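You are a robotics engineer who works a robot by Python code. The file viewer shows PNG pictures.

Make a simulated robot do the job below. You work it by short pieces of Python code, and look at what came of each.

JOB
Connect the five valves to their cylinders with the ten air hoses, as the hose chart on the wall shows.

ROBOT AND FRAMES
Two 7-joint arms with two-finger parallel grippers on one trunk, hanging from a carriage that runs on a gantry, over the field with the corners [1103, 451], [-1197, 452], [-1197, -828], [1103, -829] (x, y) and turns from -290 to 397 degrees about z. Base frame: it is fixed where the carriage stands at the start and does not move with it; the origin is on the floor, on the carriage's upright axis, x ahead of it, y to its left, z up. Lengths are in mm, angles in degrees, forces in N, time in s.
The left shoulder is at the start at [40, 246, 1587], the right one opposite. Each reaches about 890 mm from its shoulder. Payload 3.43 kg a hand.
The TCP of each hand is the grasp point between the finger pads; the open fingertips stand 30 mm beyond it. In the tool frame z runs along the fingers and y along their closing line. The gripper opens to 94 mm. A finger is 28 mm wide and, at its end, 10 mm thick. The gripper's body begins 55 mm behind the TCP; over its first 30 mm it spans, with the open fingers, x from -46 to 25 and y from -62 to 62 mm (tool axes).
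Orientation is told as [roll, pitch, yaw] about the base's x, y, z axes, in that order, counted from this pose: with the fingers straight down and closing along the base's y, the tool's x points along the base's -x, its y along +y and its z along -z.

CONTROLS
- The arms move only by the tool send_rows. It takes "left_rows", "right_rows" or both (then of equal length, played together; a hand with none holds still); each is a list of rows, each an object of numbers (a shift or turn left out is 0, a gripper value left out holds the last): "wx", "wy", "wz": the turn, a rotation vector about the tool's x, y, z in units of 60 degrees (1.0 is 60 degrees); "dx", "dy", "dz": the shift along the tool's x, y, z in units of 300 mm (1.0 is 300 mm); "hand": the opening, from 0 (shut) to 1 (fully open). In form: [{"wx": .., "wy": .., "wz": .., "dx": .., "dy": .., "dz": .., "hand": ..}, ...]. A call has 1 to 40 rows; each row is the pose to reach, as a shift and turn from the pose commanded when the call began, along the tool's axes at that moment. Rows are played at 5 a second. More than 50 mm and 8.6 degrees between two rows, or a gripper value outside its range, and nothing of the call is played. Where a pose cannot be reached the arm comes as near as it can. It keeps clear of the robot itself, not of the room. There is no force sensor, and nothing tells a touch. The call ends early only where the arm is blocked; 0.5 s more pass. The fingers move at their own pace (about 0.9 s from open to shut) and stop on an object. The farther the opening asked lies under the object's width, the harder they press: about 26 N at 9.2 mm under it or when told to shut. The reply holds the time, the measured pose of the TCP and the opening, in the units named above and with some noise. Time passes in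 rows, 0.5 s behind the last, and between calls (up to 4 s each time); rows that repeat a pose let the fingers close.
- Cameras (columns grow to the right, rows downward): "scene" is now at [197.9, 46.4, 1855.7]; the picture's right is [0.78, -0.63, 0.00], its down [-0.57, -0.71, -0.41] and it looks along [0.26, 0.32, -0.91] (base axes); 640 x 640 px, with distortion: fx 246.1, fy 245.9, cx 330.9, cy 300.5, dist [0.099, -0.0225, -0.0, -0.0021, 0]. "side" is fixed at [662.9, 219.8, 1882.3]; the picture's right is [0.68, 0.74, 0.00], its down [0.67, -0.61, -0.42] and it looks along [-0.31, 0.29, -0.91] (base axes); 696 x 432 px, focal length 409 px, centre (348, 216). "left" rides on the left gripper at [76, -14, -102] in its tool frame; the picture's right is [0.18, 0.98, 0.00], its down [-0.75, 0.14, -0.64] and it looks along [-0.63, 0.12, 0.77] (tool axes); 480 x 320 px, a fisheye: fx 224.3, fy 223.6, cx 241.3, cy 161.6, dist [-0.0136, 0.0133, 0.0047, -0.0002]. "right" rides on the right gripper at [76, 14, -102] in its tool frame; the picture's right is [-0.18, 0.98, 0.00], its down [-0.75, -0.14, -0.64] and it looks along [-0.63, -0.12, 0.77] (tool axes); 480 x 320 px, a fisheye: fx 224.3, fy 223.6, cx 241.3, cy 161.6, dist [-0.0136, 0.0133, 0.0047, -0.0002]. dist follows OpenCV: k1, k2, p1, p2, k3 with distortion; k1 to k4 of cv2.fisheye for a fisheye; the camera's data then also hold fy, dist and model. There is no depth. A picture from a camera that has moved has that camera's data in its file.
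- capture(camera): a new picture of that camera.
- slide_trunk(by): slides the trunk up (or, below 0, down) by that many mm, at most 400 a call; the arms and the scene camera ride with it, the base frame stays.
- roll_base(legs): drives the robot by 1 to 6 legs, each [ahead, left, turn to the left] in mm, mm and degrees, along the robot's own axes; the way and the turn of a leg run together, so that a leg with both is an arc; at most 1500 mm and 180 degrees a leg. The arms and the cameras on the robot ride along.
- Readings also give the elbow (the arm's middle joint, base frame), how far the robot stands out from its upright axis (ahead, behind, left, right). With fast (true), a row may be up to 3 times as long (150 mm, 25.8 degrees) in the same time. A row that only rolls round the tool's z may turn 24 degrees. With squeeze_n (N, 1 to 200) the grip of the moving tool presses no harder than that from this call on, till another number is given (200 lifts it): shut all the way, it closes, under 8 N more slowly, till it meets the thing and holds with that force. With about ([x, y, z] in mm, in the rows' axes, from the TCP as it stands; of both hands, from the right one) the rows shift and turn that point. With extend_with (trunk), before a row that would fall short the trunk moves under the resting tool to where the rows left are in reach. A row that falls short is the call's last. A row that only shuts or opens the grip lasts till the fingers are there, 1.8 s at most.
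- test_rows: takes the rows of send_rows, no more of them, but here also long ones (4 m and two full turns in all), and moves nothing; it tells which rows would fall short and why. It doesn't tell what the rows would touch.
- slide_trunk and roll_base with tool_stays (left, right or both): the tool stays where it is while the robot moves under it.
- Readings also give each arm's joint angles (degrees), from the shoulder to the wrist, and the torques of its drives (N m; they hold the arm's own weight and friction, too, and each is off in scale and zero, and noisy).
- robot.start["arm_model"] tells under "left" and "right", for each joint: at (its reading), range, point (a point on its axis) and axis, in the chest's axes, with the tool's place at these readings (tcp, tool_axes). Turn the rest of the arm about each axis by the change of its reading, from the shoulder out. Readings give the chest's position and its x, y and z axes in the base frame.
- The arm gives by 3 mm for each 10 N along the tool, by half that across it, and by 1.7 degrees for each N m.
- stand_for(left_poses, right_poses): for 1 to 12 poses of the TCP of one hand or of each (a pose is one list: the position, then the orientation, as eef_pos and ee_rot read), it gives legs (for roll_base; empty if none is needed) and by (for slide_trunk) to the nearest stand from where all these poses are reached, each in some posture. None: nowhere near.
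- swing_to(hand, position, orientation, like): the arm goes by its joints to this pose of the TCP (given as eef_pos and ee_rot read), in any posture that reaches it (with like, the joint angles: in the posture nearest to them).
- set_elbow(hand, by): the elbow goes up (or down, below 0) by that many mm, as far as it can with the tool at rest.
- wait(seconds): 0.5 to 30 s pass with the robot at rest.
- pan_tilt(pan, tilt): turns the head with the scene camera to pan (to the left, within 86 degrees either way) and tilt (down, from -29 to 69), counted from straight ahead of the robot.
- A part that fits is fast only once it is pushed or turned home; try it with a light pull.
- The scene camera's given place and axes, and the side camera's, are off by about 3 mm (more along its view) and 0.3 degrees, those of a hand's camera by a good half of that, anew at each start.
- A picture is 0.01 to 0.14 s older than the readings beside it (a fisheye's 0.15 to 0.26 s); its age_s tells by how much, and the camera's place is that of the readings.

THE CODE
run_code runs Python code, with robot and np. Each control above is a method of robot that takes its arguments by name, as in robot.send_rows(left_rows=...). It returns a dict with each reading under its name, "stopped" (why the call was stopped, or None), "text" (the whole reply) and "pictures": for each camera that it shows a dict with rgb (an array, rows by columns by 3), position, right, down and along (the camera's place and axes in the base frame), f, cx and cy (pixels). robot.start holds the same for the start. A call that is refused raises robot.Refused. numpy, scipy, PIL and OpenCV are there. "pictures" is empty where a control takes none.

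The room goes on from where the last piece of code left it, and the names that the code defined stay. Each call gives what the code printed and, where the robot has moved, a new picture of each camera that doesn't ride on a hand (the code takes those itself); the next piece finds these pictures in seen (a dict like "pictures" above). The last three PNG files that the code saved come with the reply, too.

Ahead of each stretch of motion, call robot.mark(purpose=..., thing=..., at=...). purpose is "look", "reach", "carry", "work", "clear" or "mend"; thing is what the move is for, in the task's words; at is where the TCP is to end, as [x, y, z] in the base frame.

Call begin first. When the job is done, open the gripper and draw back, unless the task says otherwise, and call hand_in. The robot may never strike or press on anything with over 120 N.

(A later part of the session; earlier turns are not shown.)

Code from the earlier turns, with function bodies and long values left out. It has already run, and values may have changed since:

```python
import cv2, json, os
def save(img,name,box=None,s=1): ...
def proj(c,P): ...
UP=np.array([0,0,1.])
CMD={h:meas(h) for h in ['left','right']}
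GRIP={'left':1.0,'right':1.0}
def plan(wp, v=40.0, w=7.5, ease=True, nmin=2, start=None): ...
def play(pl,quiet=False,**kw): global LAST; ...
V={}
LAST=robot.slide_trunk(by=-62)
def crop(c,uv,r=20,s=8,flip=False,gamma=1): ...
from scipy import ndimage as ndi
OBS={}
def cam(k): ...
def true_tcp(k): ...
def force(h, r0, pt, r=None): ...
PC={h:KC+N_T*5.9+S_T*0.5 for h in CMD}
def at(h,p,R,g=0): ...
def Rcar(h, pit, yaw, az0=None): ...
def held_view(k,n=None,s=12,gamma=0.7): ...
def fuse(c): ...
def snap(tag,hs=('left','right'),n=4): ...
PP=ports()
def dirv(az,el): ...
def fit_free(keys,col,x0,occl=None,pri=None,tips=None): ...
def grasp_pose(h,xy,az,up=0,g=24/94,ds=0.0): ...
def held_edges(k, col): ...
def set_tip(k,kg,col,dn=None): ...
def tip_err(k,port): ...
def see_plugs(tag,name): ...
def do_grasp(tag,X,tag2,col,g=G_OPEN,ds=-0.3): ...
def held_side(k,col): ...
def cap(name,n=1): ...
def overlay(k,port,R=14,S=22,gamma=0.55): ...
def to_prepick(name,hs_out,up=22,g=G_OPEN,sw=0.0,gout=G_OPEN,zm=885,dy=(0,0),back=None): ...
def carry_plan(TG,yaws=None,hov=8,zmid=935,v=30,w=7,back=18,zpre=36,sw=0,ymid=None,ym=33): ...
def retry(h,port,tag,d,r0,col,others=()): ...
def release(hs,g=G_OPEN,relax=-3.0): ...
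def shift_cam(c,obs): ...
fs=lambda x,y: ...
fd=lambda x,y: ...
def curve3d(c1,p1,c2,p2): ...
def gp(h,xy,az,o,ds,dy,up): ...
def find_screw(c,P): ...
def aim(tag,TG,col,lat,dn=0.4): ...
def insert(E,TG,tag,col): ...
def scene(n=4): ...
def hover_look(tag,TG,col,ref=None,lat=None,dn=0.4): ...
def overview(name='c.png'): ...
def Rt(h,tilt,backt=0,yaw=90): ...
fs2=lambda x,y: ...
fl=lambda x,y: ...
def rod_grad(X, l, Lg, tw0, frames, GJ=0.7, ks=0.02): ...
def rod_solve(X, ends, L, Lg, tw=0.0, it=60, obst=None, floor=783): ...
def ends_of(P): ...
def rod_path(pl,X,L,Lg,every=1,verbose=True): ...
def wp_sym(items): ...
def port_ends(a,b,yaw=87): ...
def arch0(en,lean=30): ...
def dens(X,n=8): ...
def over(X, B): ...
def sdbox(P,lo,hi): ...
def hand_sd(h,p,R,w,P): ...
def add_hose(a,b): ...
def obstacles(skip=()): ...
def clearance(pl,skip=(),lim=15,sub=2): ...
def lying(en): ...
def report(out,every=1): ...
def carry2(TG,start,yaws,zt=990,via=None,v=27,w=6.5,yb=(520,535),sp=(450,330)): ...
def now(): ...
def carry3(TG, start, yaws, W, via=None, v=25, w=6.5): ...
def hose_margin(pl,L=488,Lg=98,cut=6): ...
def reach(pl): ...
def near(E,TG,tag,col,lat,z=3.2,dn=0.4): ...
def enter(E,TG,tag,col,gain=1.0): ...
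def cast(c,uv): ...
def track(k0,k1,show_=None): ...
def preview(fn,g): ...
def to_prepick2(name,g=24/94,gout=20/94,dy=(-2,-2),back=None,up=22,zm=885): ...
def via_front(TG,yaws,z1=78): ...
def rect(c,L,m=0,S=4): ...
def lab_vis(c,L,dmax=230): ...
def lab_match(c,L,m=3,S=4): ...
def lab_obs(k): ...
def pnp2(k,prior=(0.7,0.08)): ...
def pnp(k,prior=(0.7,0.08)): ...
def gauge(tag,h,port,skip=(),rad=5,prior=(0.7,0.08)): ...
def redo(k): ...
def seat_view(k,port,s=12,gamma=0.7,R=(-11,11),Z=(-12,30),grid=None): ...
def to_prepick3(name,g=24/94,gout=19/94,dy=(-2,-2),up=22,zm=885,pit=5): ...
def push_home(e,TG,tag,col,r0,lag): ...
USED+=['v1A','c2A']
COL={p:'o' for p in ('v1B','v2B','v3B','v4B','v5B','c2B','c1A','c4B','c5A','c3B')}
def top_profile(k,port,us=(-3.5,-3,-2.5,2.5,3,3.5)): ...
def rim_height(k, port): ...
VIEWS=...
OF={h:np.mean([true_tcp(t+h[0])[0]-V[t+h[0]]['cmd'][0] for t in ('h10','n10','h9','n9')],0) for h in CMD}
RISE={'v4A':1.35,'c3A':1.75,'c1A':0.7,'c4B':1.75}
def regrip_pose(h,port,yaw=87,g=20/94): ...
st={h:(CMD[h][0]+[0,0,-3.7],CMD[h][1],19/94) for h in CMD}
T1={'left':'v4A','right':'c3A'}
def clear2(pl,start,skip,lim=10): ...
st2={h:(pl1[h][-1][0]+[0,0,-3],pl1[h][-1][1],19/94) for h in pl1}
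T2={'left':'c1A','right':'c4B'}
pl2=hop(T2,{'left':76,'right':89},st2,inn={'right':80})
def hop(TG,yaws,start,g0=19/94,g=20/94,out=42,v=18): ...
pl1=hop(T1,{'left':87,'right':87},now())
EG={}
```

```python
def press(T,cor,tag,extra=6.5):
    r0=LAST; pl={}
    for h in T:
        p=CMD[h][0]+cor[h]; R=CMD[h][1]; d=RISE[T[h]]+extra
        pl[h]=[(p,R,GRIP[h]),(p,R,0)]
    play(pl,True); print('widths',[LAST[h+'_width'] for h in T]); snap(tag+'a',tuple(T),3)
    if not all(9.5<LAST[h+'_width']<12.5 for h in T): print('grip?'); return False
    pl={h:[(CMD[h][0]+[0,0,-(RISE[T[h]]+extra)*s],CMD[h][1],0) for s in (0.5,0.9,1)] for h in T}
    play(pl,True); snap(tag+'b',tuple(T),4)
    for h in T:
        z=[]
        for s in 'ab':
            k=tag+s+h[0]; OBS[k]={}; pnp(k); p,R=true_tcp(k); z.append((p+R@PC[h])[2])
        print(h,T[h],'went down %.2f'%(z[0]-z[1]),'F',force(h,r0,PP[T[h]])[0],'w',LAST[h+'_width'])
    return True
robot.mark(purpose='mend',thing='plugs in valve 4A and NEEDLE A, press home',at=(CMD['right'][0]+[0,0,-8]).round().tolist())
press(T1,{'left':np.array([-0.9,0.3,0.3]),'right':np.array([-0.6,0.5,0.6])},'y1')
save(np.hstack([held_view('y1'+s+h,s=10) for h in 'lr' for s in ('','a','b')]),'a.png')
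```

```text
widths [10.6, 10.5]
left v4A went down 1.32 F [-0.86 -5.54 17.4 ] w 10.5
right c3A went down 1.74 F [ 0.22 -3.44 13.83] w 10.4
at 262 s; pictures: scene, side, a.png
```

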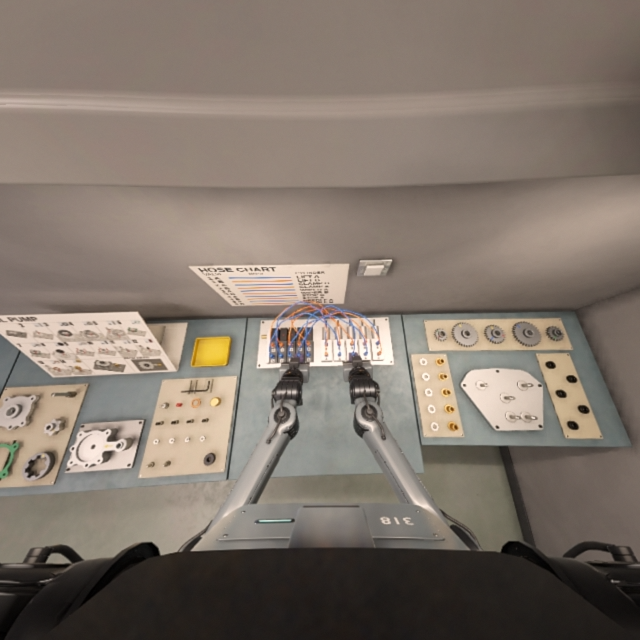

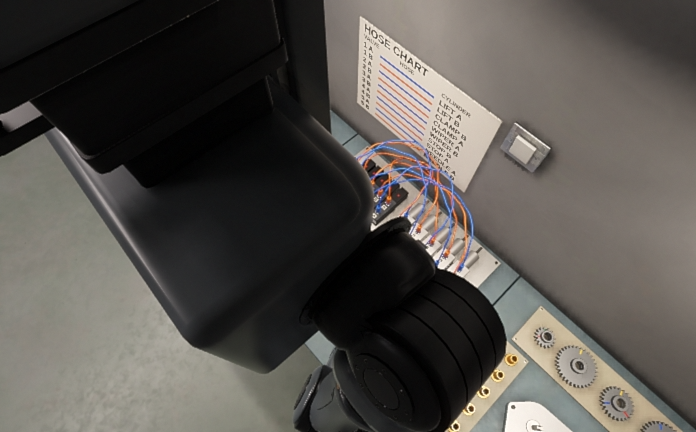

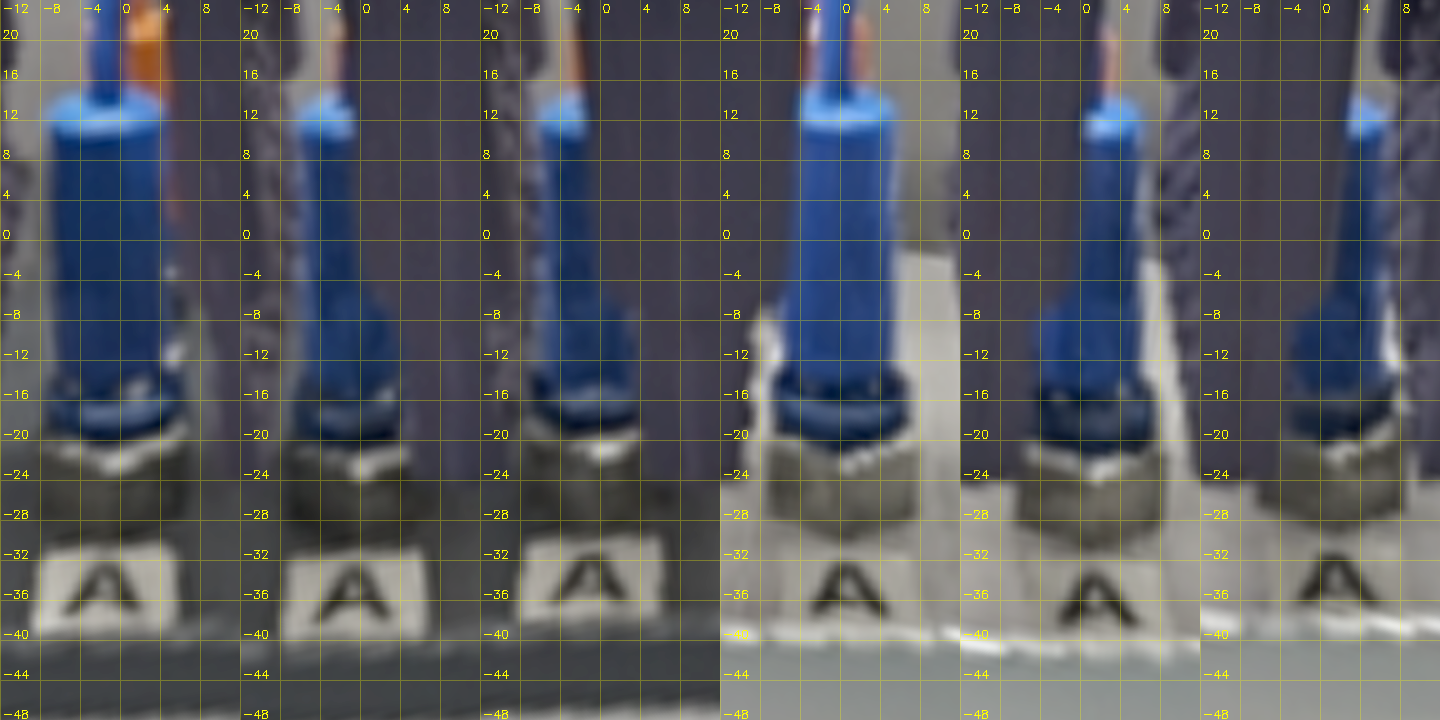

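```python
st={h:(CMD[h][0]+[0,0,4.5],CMD[h][1],19/94) for h in CMD}
YW2={'left':76,'right':89}
pl2=hop(T2,YW2,st); clear2(pl2,st,[])
for h in pl2: print(h,[ (p+R@[7,0,30]).round().tolist() for p,R,g in pl2[h]])
if reach(pl2):
    robot.mark(purpose='clear',thing='plugs in valve 4A and NEEDLE A',at=st['right'][0].round().tolist())
    release(['left','right'],19/94,relax=4.5)
    pl2=hop(T2,YW2,now())
    robot.mark(purpose='mend',thing='plugs in CLAMP A and WIPER B, press home',at=pl2['right'][-1][0].round().tolist())
    r=play(pl2)
    snap('y2',n=5)
    for h in T2:
        k='y2'+h[0]; OBS[k]={}; d,rms,sd_,n=pnp(k); p,R=true_tcp(k); q=regrip_pose(h,T2[h],YW2[h]); print(k,n,round(rms,2),'tcp - wanted',p-(q[0]+OF[h]))
    save(np.hstack([held_view('y2'+h,s=10) for h in 'lr']),'a.png')
    save(np.vstack([V['y2'+h]['rgb'][::-1,::-1] for h in 'lr']),'b.png',None,2)
    overview()
```

```text
left [((1.2, 0, [314.0, 627.0, 857.0]), ('tip', 'plug v4A')), ((2.8, 13, [416.0, 627.0, 854.0]), ('tip', 'plug c1A')), ((5.9, 0, [280.0, 627.0, 863.0]), ('finger', 'plug v3A')), ((8.1, 0, [280.0, 628.0, 876.0]), ('finger', 'hose v3Ac4A')), ((8.2, 13, [416.0, 627.0, 863.0]), ('finger', 'plug c1A'))]
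right [((-0.5, 13, [548.0, 662.0, 957.0]), ('body', 'hose v3Ac4A')), ((2.0, 1, [516.0, 627.0, 863.0]), ('tip', 'plug c3A')), ((2.0, 12, [557.0, 646.0, 929.0]), ('finger', 'hose v3Ac4A')), ((4.9, 10, [561.0, 639.0, 911.0]), ('tip', 'hose v3Ac4A')), ((5.2, 13, [566.0, 667.0, 860.0]), ('tip', 'plug c4B')), ((7.5, 0, [516.0, 627.0, 863.0]), ('finger', 'plug c3A')), ((9.0, 11, [564.0, 671.0, 891.0]), ('tip', 'hose v3Bc4B'))]
left [[311.0, 614.0, 846.0], [311.0, 606.0, 856.0], [313.0, 597.0, 870.0], [326.0, 592.0, 877.0], [344.0, 592.0, 878.0], [362.0, 593.0, 878.0], [380.0, 593.0, 879.0], [397.0, 593.0, 879.0], [405.0, 595.0, 876.0], [407.0, 598.0, 871.0], [409.0, 603.0, 865.0], [411.0, 609.0, 855.0], [412.0, 614.0, 847.0], [413.0, 616.0, 845.0]]
right [[516.0, 613.0, 846.0], [516.0, 606.0, 856.0], [519.0, 597.0, 871.0], [530.0, 592.0, 881.0], [540.0, 592.0, 885.0], [550.0, 593.0, 888.0], [559.0, 593.0, 890.0], [565.0, 594.0, 891.0], [566.0, 610.0, 890.0], [566.0, 627.0, 888.0], [566.0, 644.0, 884.0], [566.0, 657.0, 872.0], [566.0, 664.0, 862.0], [566.0, 667.0, 858.0]]
left pos [410.8 604.1 873.4] meas-cmd [ 1.01 -1.13  0.1 ] rot [-0.27  0.15  0.26] w 19.6 q [-19.  -6. -29.  81.  23. -29.  -9.]
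right pos [567.8 655.  884.6] meas-cmd [ 1.91 -0.05 -2.11] rot [ 0.2  0.  -0. ] w 23.6 q [-16.   0. -20.  86.  17. -34.   1.]
t 266.2 chest [423.9, 266.2, 1525.3] stopped None
y2l 15 0.07 tcp - wanted [ 0.3  -0.3   0.41]
y2r 6 0.04 tcp - wanted [ 0.77 -0.09 -1.33]
at 266 s; pictures: scene, side, a.png, b.png, c.png
```

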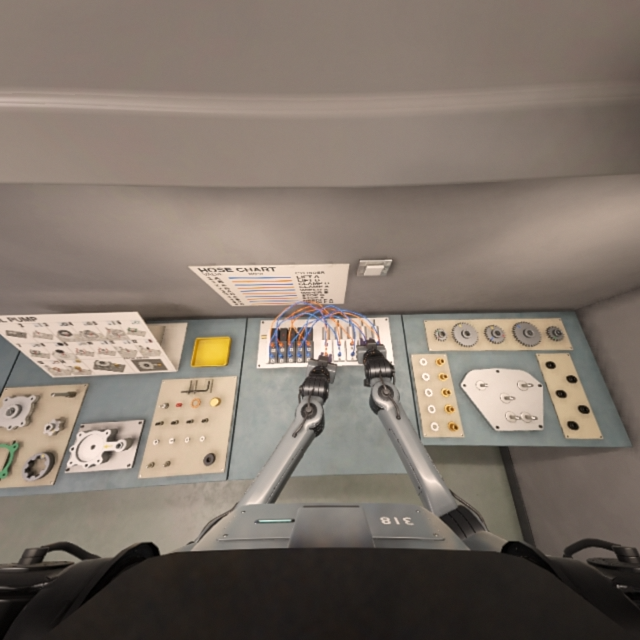

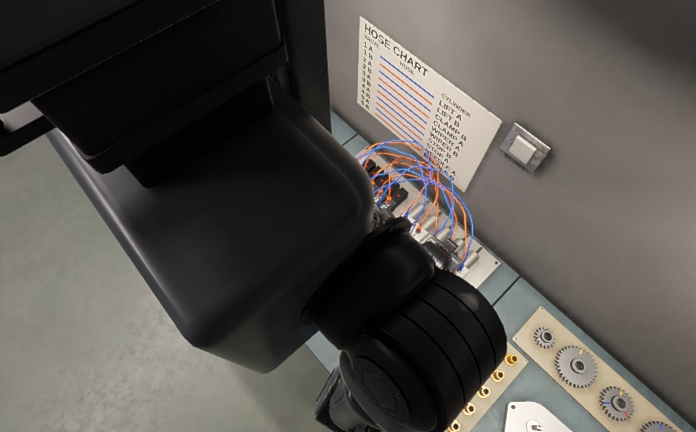

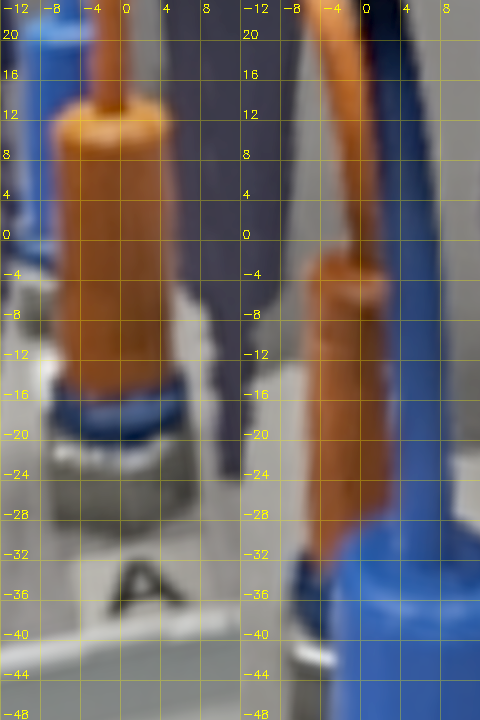

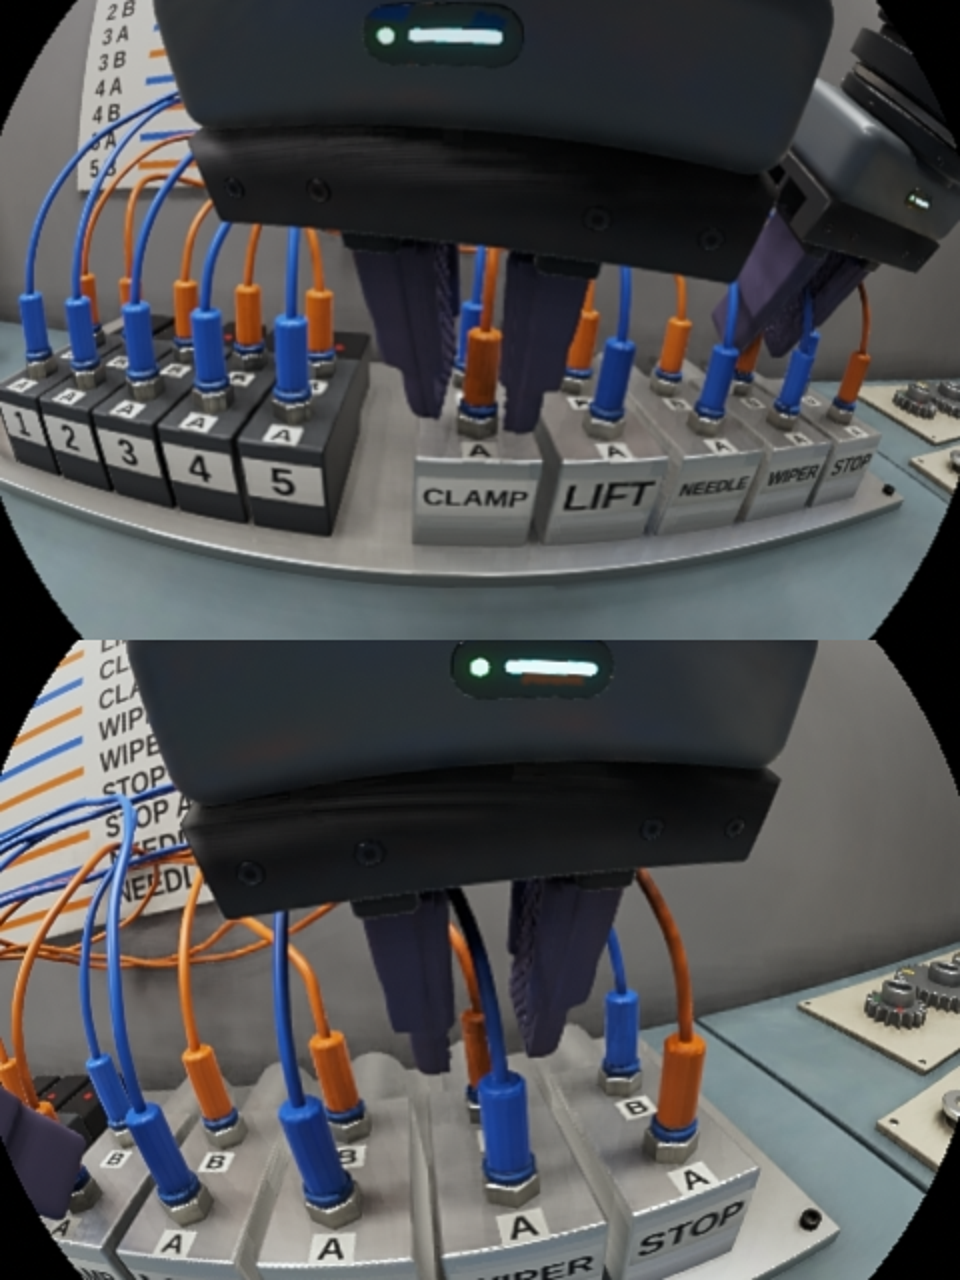

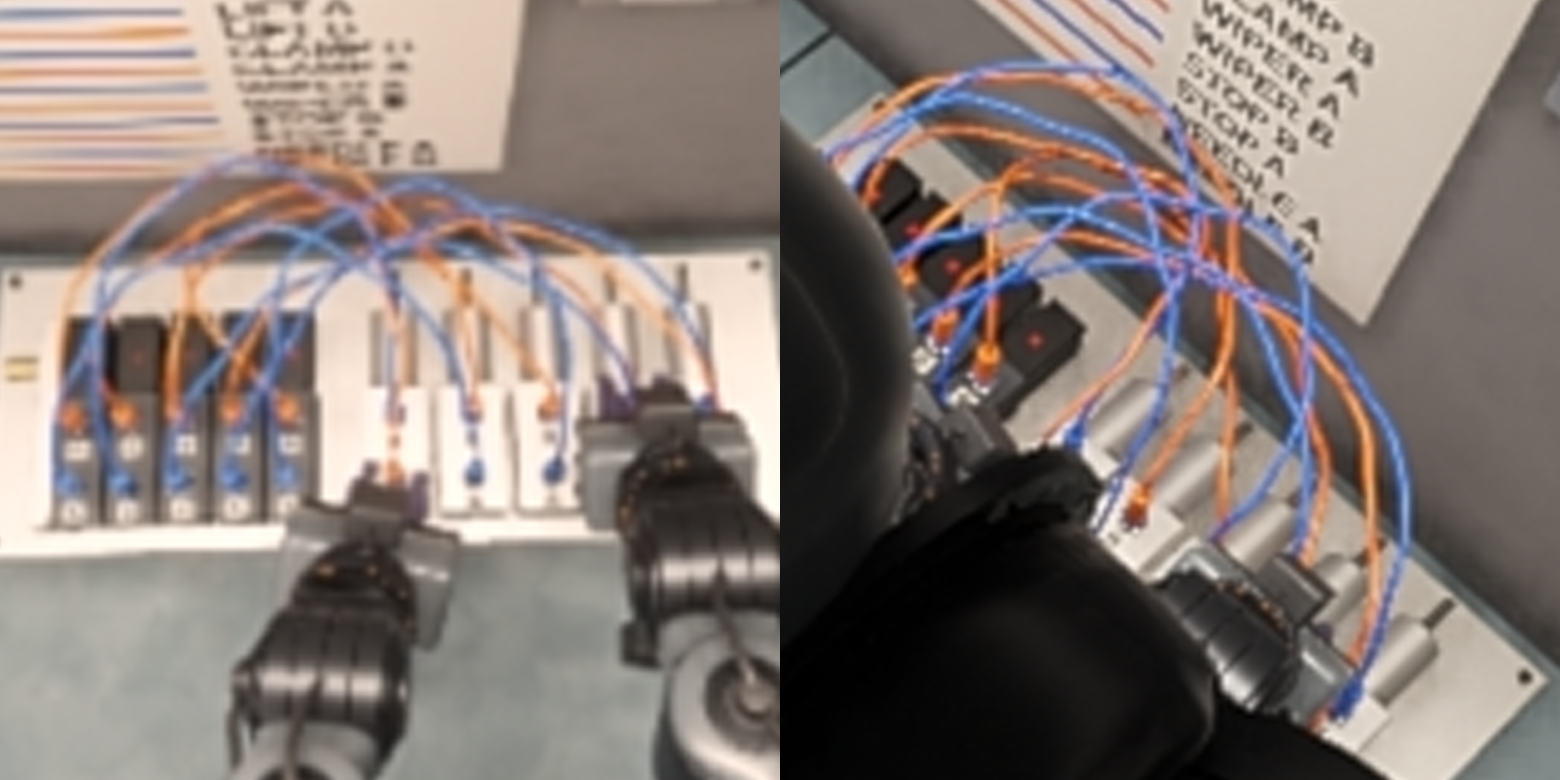

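```python
robot.mark(purpose='mend',thing='plugs in CLAMP A and WIPER B, press home',at=(CMD['right'][0]+[0,0,-7]).round().tolist())
press(T2,{'left':np.array([-0.45,0.3,0.]),'right':np.array([-1.3,0.1,1.3])},'y2')
save(np.hstack([held_view('y2'+s+h,s=10) for h in 'lr' for s in ('','a','b')]),'a.png')
save(np.vstack([V['y2b'+h]['rgb'][::-1,::-1] for h in 'lr']),'b.png',None,2)
for p,ks in {'v1A':['y1l','y1bl','y2l','y2bl'],'c2A':['y1r','y1br','y2l','y2bl','y2r'],'v4A':['y2l','y2bl'],'c3A':['y2l','y2bl','y2r','y2br'],'c4A':['y1r','y1br','y2r','y2br'],'c5A':['y1r','y1br','y2r','y2br'],'c5B':['y1r','y2r','y2br'],'c3B':['y2l','y2r','y2br'],'c2B':['y1l','y1r','y2r','y2br'],'v3A':['y2l','y2bl'],'v5A':['y2l','y2bl']}.items():
    o=[rim_height(k,p) for k in ks]; print(p,COL[p],'  '.join('%s %.2f (g%.2f d%d t%.2f)'%(k,*x) for k,x in zip(ks,o)))
```

```text
widths [10.7, 10.5]
left c1A went down 0.23 F [-3.59 -6.5  19.56] w 10.6
right c4B went down 1.82 F [ 0.95 -2.02 11.3 ] w 10.5
v1A b y1l 24.52 (g0.48 d195 t0.25)  y1bl 24.51 (g0.43 d194 t0.24)  y2l 24.60 (g0.47 d243 t0.20)  y2bl 24.48 (g0.48 d243 t0.19)
c2A b y1r 24.73 (g0.48 d165 t0.30)  y1br 24.70 (g0.54 d164 t0.29)  y2l 24.66 (g0.52 d175 t0.29)  y2bl 24.71 (g0.45 d175 t0.27)  y2r 25.03 (g0.63 d151 t0.45)
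v4A b y2l 24.48 (g0.49 d179 t0.28)  y2bl 24.43 (g0.51 d179 t0.26)
c3A b y2l 24.41 (g0.40 d201 t0.25)  y2bl 24.47 (g0.39 d201 t0.23)  y2r 24.78 (g0.47 d128 t0.58)  y2br 24.83 (g0.51 d127 t0.56)
c4A b y1r 24.34 (g0.51 d170 t0.29)  y1br 24.31 (g0.53 d169 t0.27)  y2r 24.99 (g0.22 d123 t0.62)  y2br 25.06 (g0.21 d123 t0.60)
c5A o y1r 24.98 (g0.41 d193 t0.25)  y1br 25.15 (g0.42 d192 t0.24)  y2r 25.40 (g0.30 d138 t0.51)  y2br 25.16 (g0.35 d137 t0.50)
c5B b y1r 24.25 (g0.43 d224 t0.21)  y2r 24.66 (g0.50 d167 t0.39)  y2br 24.48 (g0.46 d167 t0.38)
c3B o y2l 24.48 (g0.30 d231 t0.21)  y2r 24.83 (g0.45 d159 t0.42)  y2br 24.67 (g0.49 d158 t0.41)
c2B o y1l 24.58 (g0.29 d245 t0.19)  y1r 24.58 (g0.38 d201 t0.24)  y2r 24.73 (g0.46 d178 t0.36)  y2br 24.60 (g0.46 d177 t0.35)
v3A b y2l 24.48 (g0.47 d197 t0.25)  y2bl 24.50 (g0.46 d197 t0.24)
v5A b y2l 24.66 (g0.48 d167 t0.31)  y2bl 24.67 (g0.48 d167 t0.29)
at 268 s; pictures: scene, side, a.png, b.png
```

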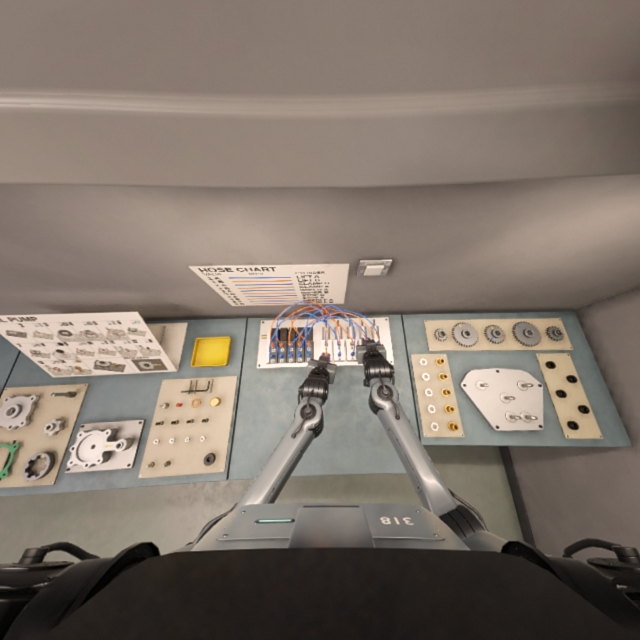

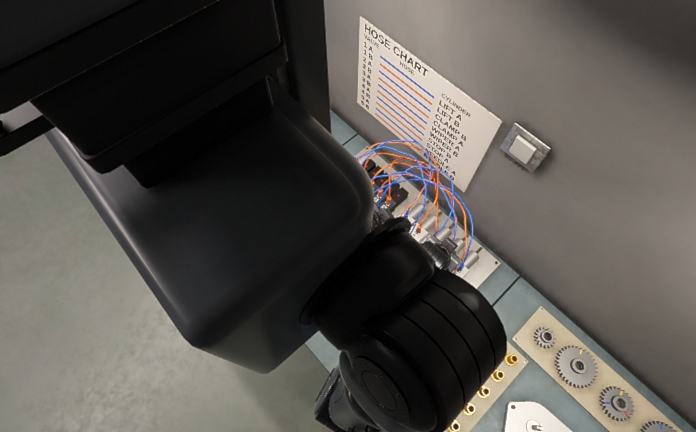

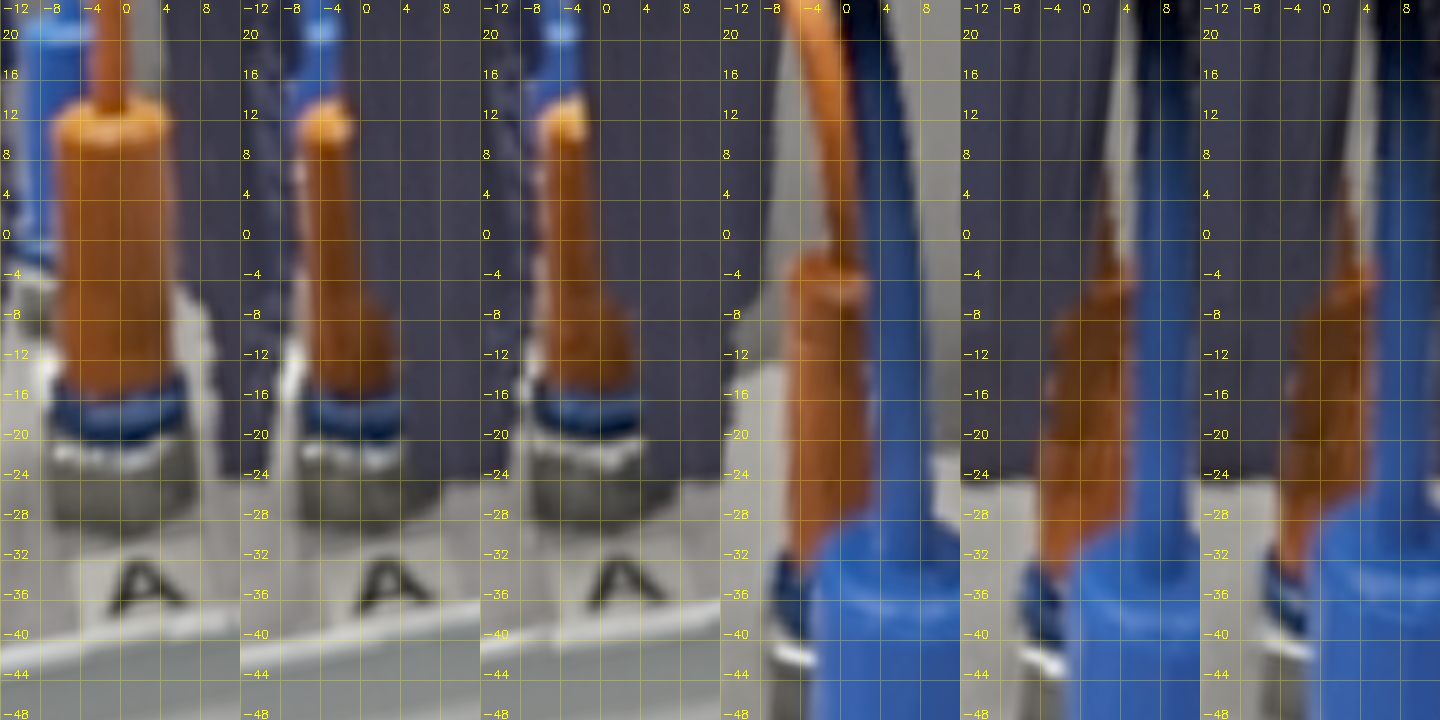

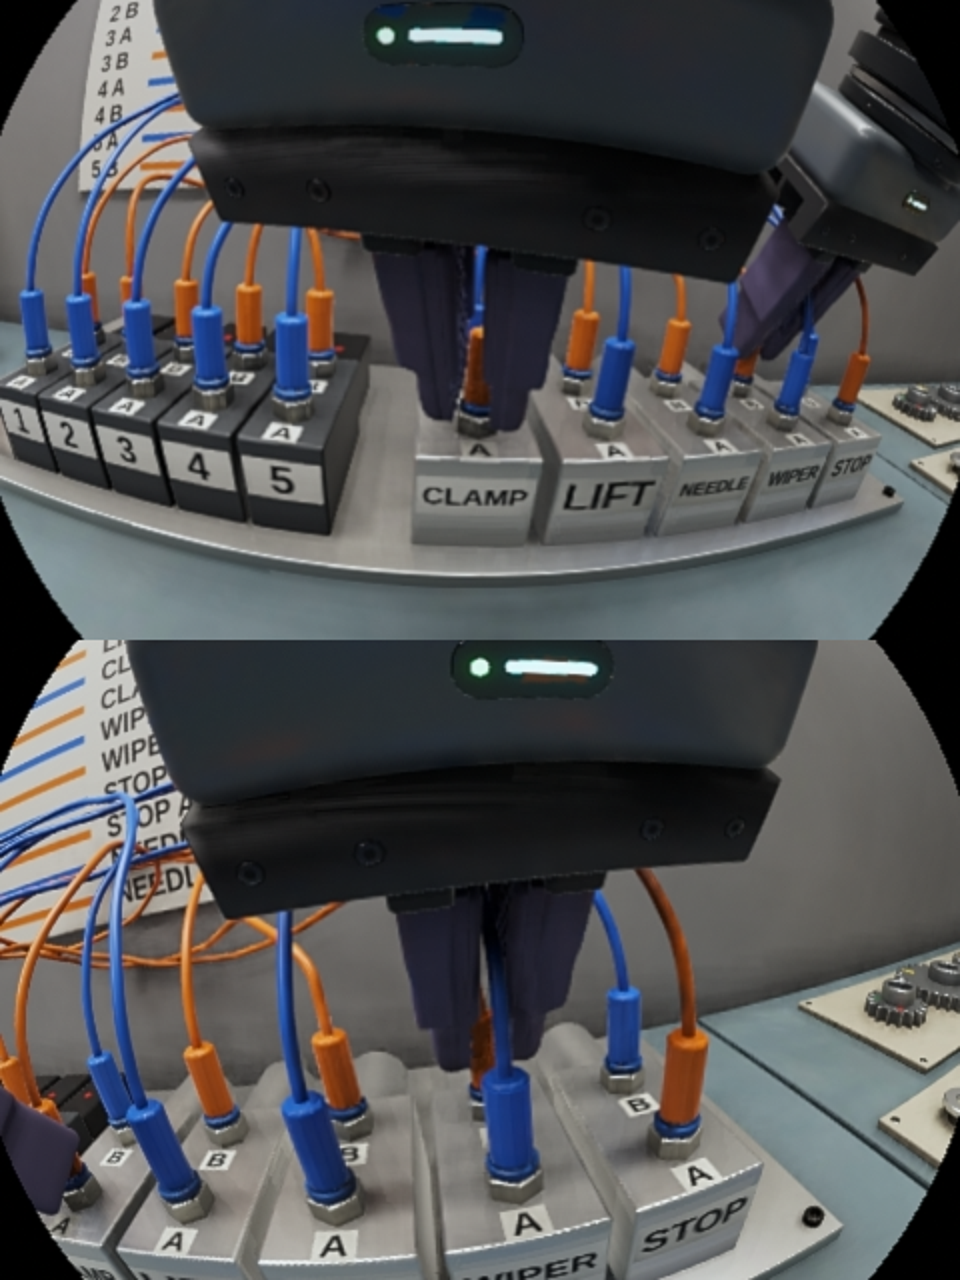

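```python
robot.mark(purpose='clear',thing='plugs in CLAMP A and WIPER B',at=(CMD['right'][0]+[0,-105,38]).round().tolist())
play({'left':[(CMD['left'][0]+[0,0,4.5],CMD['left'][1],20/94)]*2,'right':[(CMD['right'][0]+[0,0,4.5],CMD['right'][1],24/94)]*2},True)
pL,RL=CMD['left']; pR,RR=CMD['right']
wp={'left':[(pL-RL[:,2]*30,RL,20/94),(pL-RL[:,2]*48+[-3,-8,0],RL,24/94),(pL+[-45,-58,30],Rcar('left',90,84),34/94)],
    'right':[(pR+[0,-27,29],RR,24/94),(pR+[0,-72,34],RR,26/94),(pR+[0,-102,30],RR,34/94)]}
pl=plan(wp,v=18,w=5); clearance(pl,lim=8,sub=3); r=play(pl)
snap('z2',n=10)
for h in 'lr': OBS['z2'+h]={}; print(pnp('z2'+h)[1:])
for p in PP:
    o=[]
    for k in ('z2l','z2r'):
        uv=proj(cam(k),PP[p]+[0,0,25])
        if np.linalg.norm(PP[p]-cam(k)['position'])<300 and 10<uv[0]<470:
            x=rim_height(k,p); o.append('%s %.2f (g%.2f d%d t%.2f)'%(k,*x))
    print(p,COL[p],'  '.join(o))
save(np.vstack([V['z2'+h]['rgb'][::-1,::-1] for h in 'lr']),'b.png',None,2.5)
overview()
```

```text
left [((2.3, 0, [416.0, 627.0, 854.0]), ('tip', 'plug c1A')), ((6.9, 0, [416.0, 627.0, 863.0]), ('finger', 'plug c1A'))]
right [((-0.5, 0, [548.0, 662.0, 957.0]), ('body', 'hose v3Ac4A')), ((3.4, 0, [558.0, 644.0, 923.0]), ('finger', 'hose v3Ac4A')), ((3.9, 0, [566.0, 667.0, 863.0]), ('tip', 'plug c4B')), ((6.2, 3, [559.0, 642.0, 917.0]), ('tip', 'hose v3Ac4A'))]
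left pos [364.  546.7 899. ] meas-cmd [-0.34 -0.83 -1.6 ] rot [ 0.2  -0.02 -0.1 ] w 33.3 q [-31.  -3. -29.  94.  28. -28.  -8.]
right pos [565.8 553.6 914.2] meas-cmd [ 1.21  0.45 -0.06] rot [-0.2   0.08  0.06] w 33.8 q [-33.   4. -23. 101.  22. -33.  -2.]
t 271.6 chest [423.9, 266.2, 1525.3] stopped None
(np.float64(0.103595990033371), array([0.34, 0.3 , 0.29, 0.07, 0.06, 0.08]), 7)
(np.float64(0.06695126161427657), array([0.29, 0.34, 0.31, 0.07, 0.07, 0.07]), 6)
v1A b z2l 24.20 (g0.39 d272 t0.29)
c1A o z2l 21.02 (g0.01 d230 t0.35)  z2r 24.95 (g0.40 d261 t0.37)
v1B o 
c1B b z2l 26.08 (g0.01 d266 t0.29)  z2r 24.55 (g0.30 d292 t0.32)
v2A b z2l 24.33 (g0.34 d254 t0.31)
c2A b z2l 24.68 (g0.31 d246 t0.32)  z2r 24.73 (g0.41 d239 t0.41)
v2B o z2l 24.52 (g0.29 d287 t0.27)
c2B o z2l 24.42 (g0.25 d280 t0.28)  z2r 24.62 (g0.40 d272 t0.35)
v3A b z2l 24.51 (g0.33 d240 t0.33)
c3A b z2l 24.34 (g0.31 d270 t0.29)  z2r 24.55 (g0.40 d226 t0.45)
v3B o z2l 24.79 (g0.32 d275 t0.28)
c3B o z2r 25.54 (g0.07 d261 t0.37)
v4A b z2l 26.01 (g0.01 d230 t0.35)
c4A b z2r 24.32 (g0.33 d223 t0.45)
v4B o z2l 21.95 (g0.01 d266 t0.29)
c4B o z2r 24.89 (g0.17 d258 t0.37)
v5A b z2l 24.38 (g0.33 d225 t0.36)
c5A o z2r 28.13 (g0.01 d232 t0.43)
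v5B o z2l 24.73 (g0.18 d262 t0.30)
c5B b z2r 23.65 (g0.04 d266 t0.36)
at 272 s; pictures: scene, side, b.png, c.png
```

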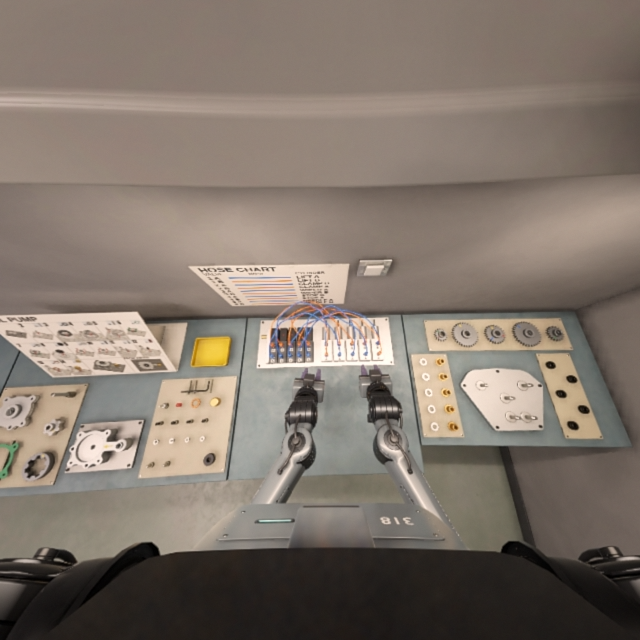

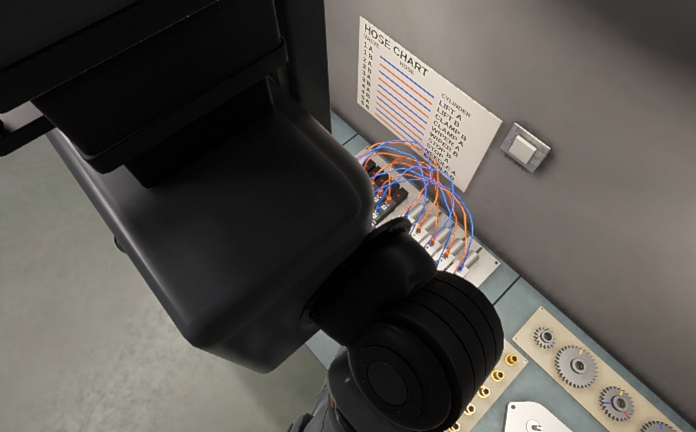

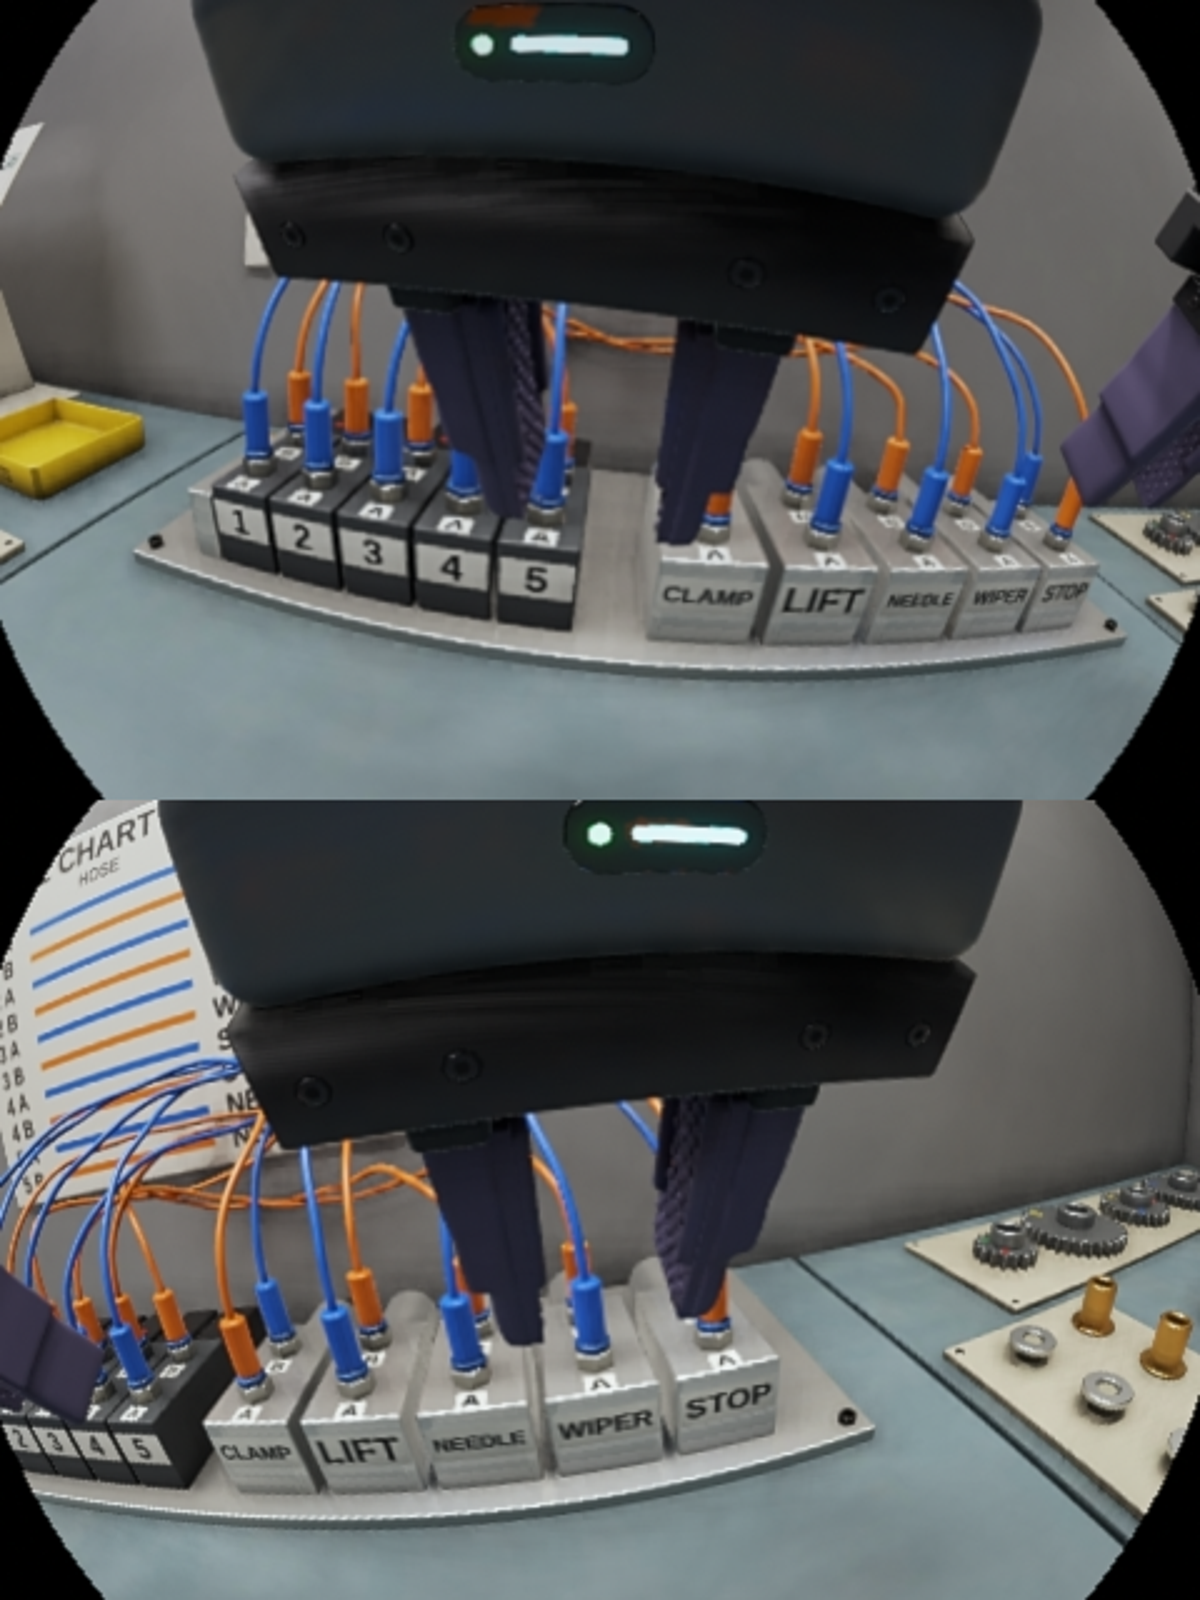

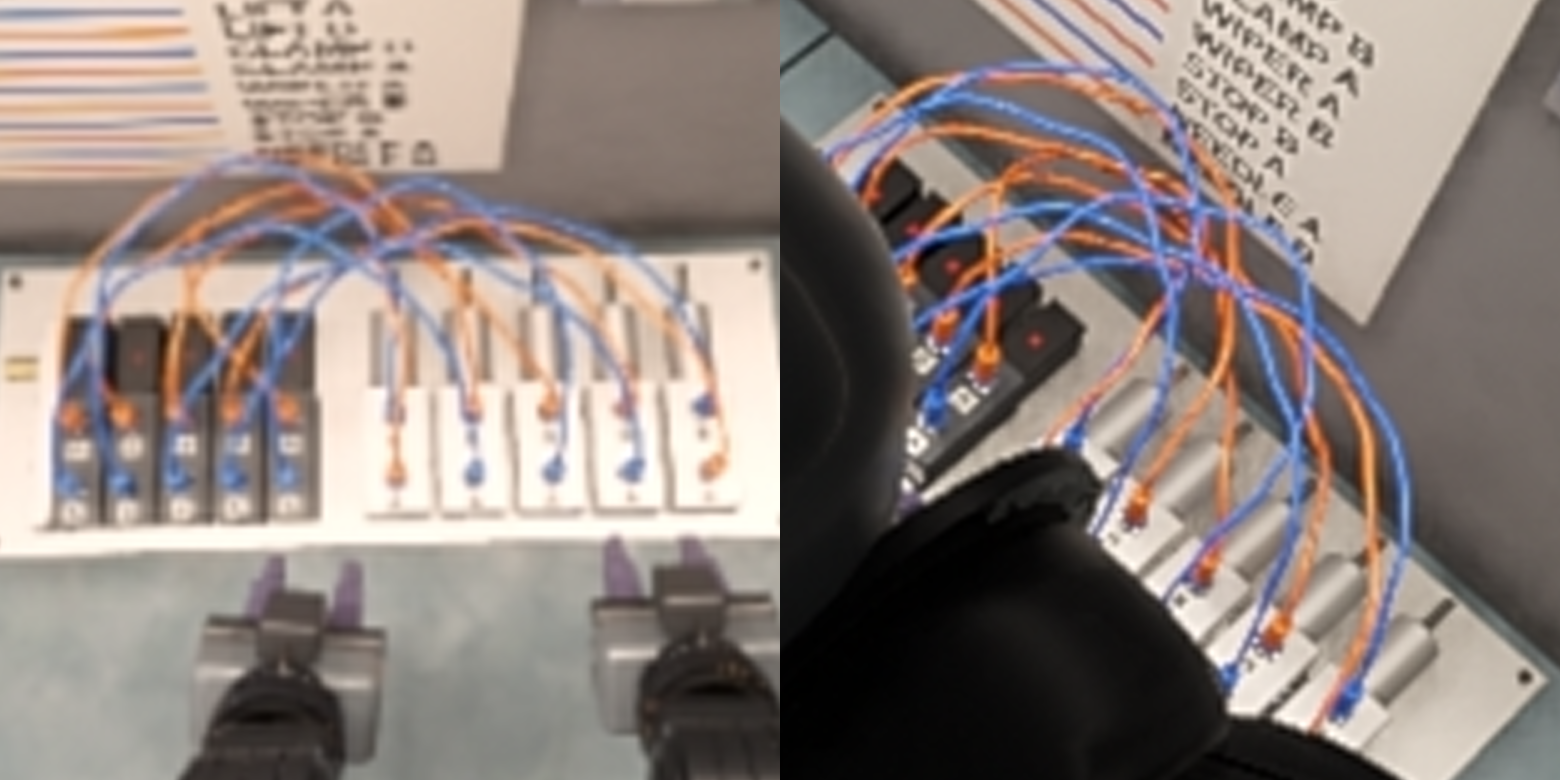

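```python
print('c4B',rim_height('z2l','c4B'),'c3B',rim_height('z2l','c3B'))
wp={'left':[at('left',[300,470,935],Rcar('left',80,80),0.9)],'right':[at('right',[570,470,940],Rcar('right',80,80),0.9)]}
pl=plan(wp,v=30,w=6)
if reach(pl):
    robot.mark(purpose='clear',thing='hands away from the hoses',at=pl['right'][-1][0].round().tolist())
    r=play(pl)
snap('z3',n=8)
save(np.vstack([V['z3'+h]['rgb'][::-1,::-1] for h in 'lr']),'b.png',None,2.5)
SD=cap('side',6); SC=scene(6)
save(np.hstack([crop(SD,(428,105),95,4),crop(SC,(305,320),95,4)]),'a.png')
s0=robot.start['pictures']['side']['rgb']; save(np.vstack([s0,SD['rgb']]),'c.png',None,1.5)
```

```text
c4B (np.float64(24.795567180274602), np.float32(0.22856468), np.float64(329.6148806513849), np.float64(0.2307524150952855)) c3B (np.float64(24.73923244468785), np.float32(0.24700731), np.float64(301.8297082233638), np.float64(0.2543618033193636))
left pos [297.5 450.  955.6] meas-cmd [ 0.88 -0.83 -0.14] rot [-0.1   0.02  0.1 ] w 84.8 q [-48.   7. -27. 117.  27. -42. -12.]
right pos [575.2 450.5 960.3] meas-cmd [ 1.82 -0.33 -0.44] rot [-0.05  0.27  0.23] w 84.3 q [-47.  12. -25. 119.  21. -44.  -7.]
t 274.0 chest [423.8, 266.2, 1525.3] stopped None
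at 274 s; pictures: scene, side, b.png, a.png, c.png
```

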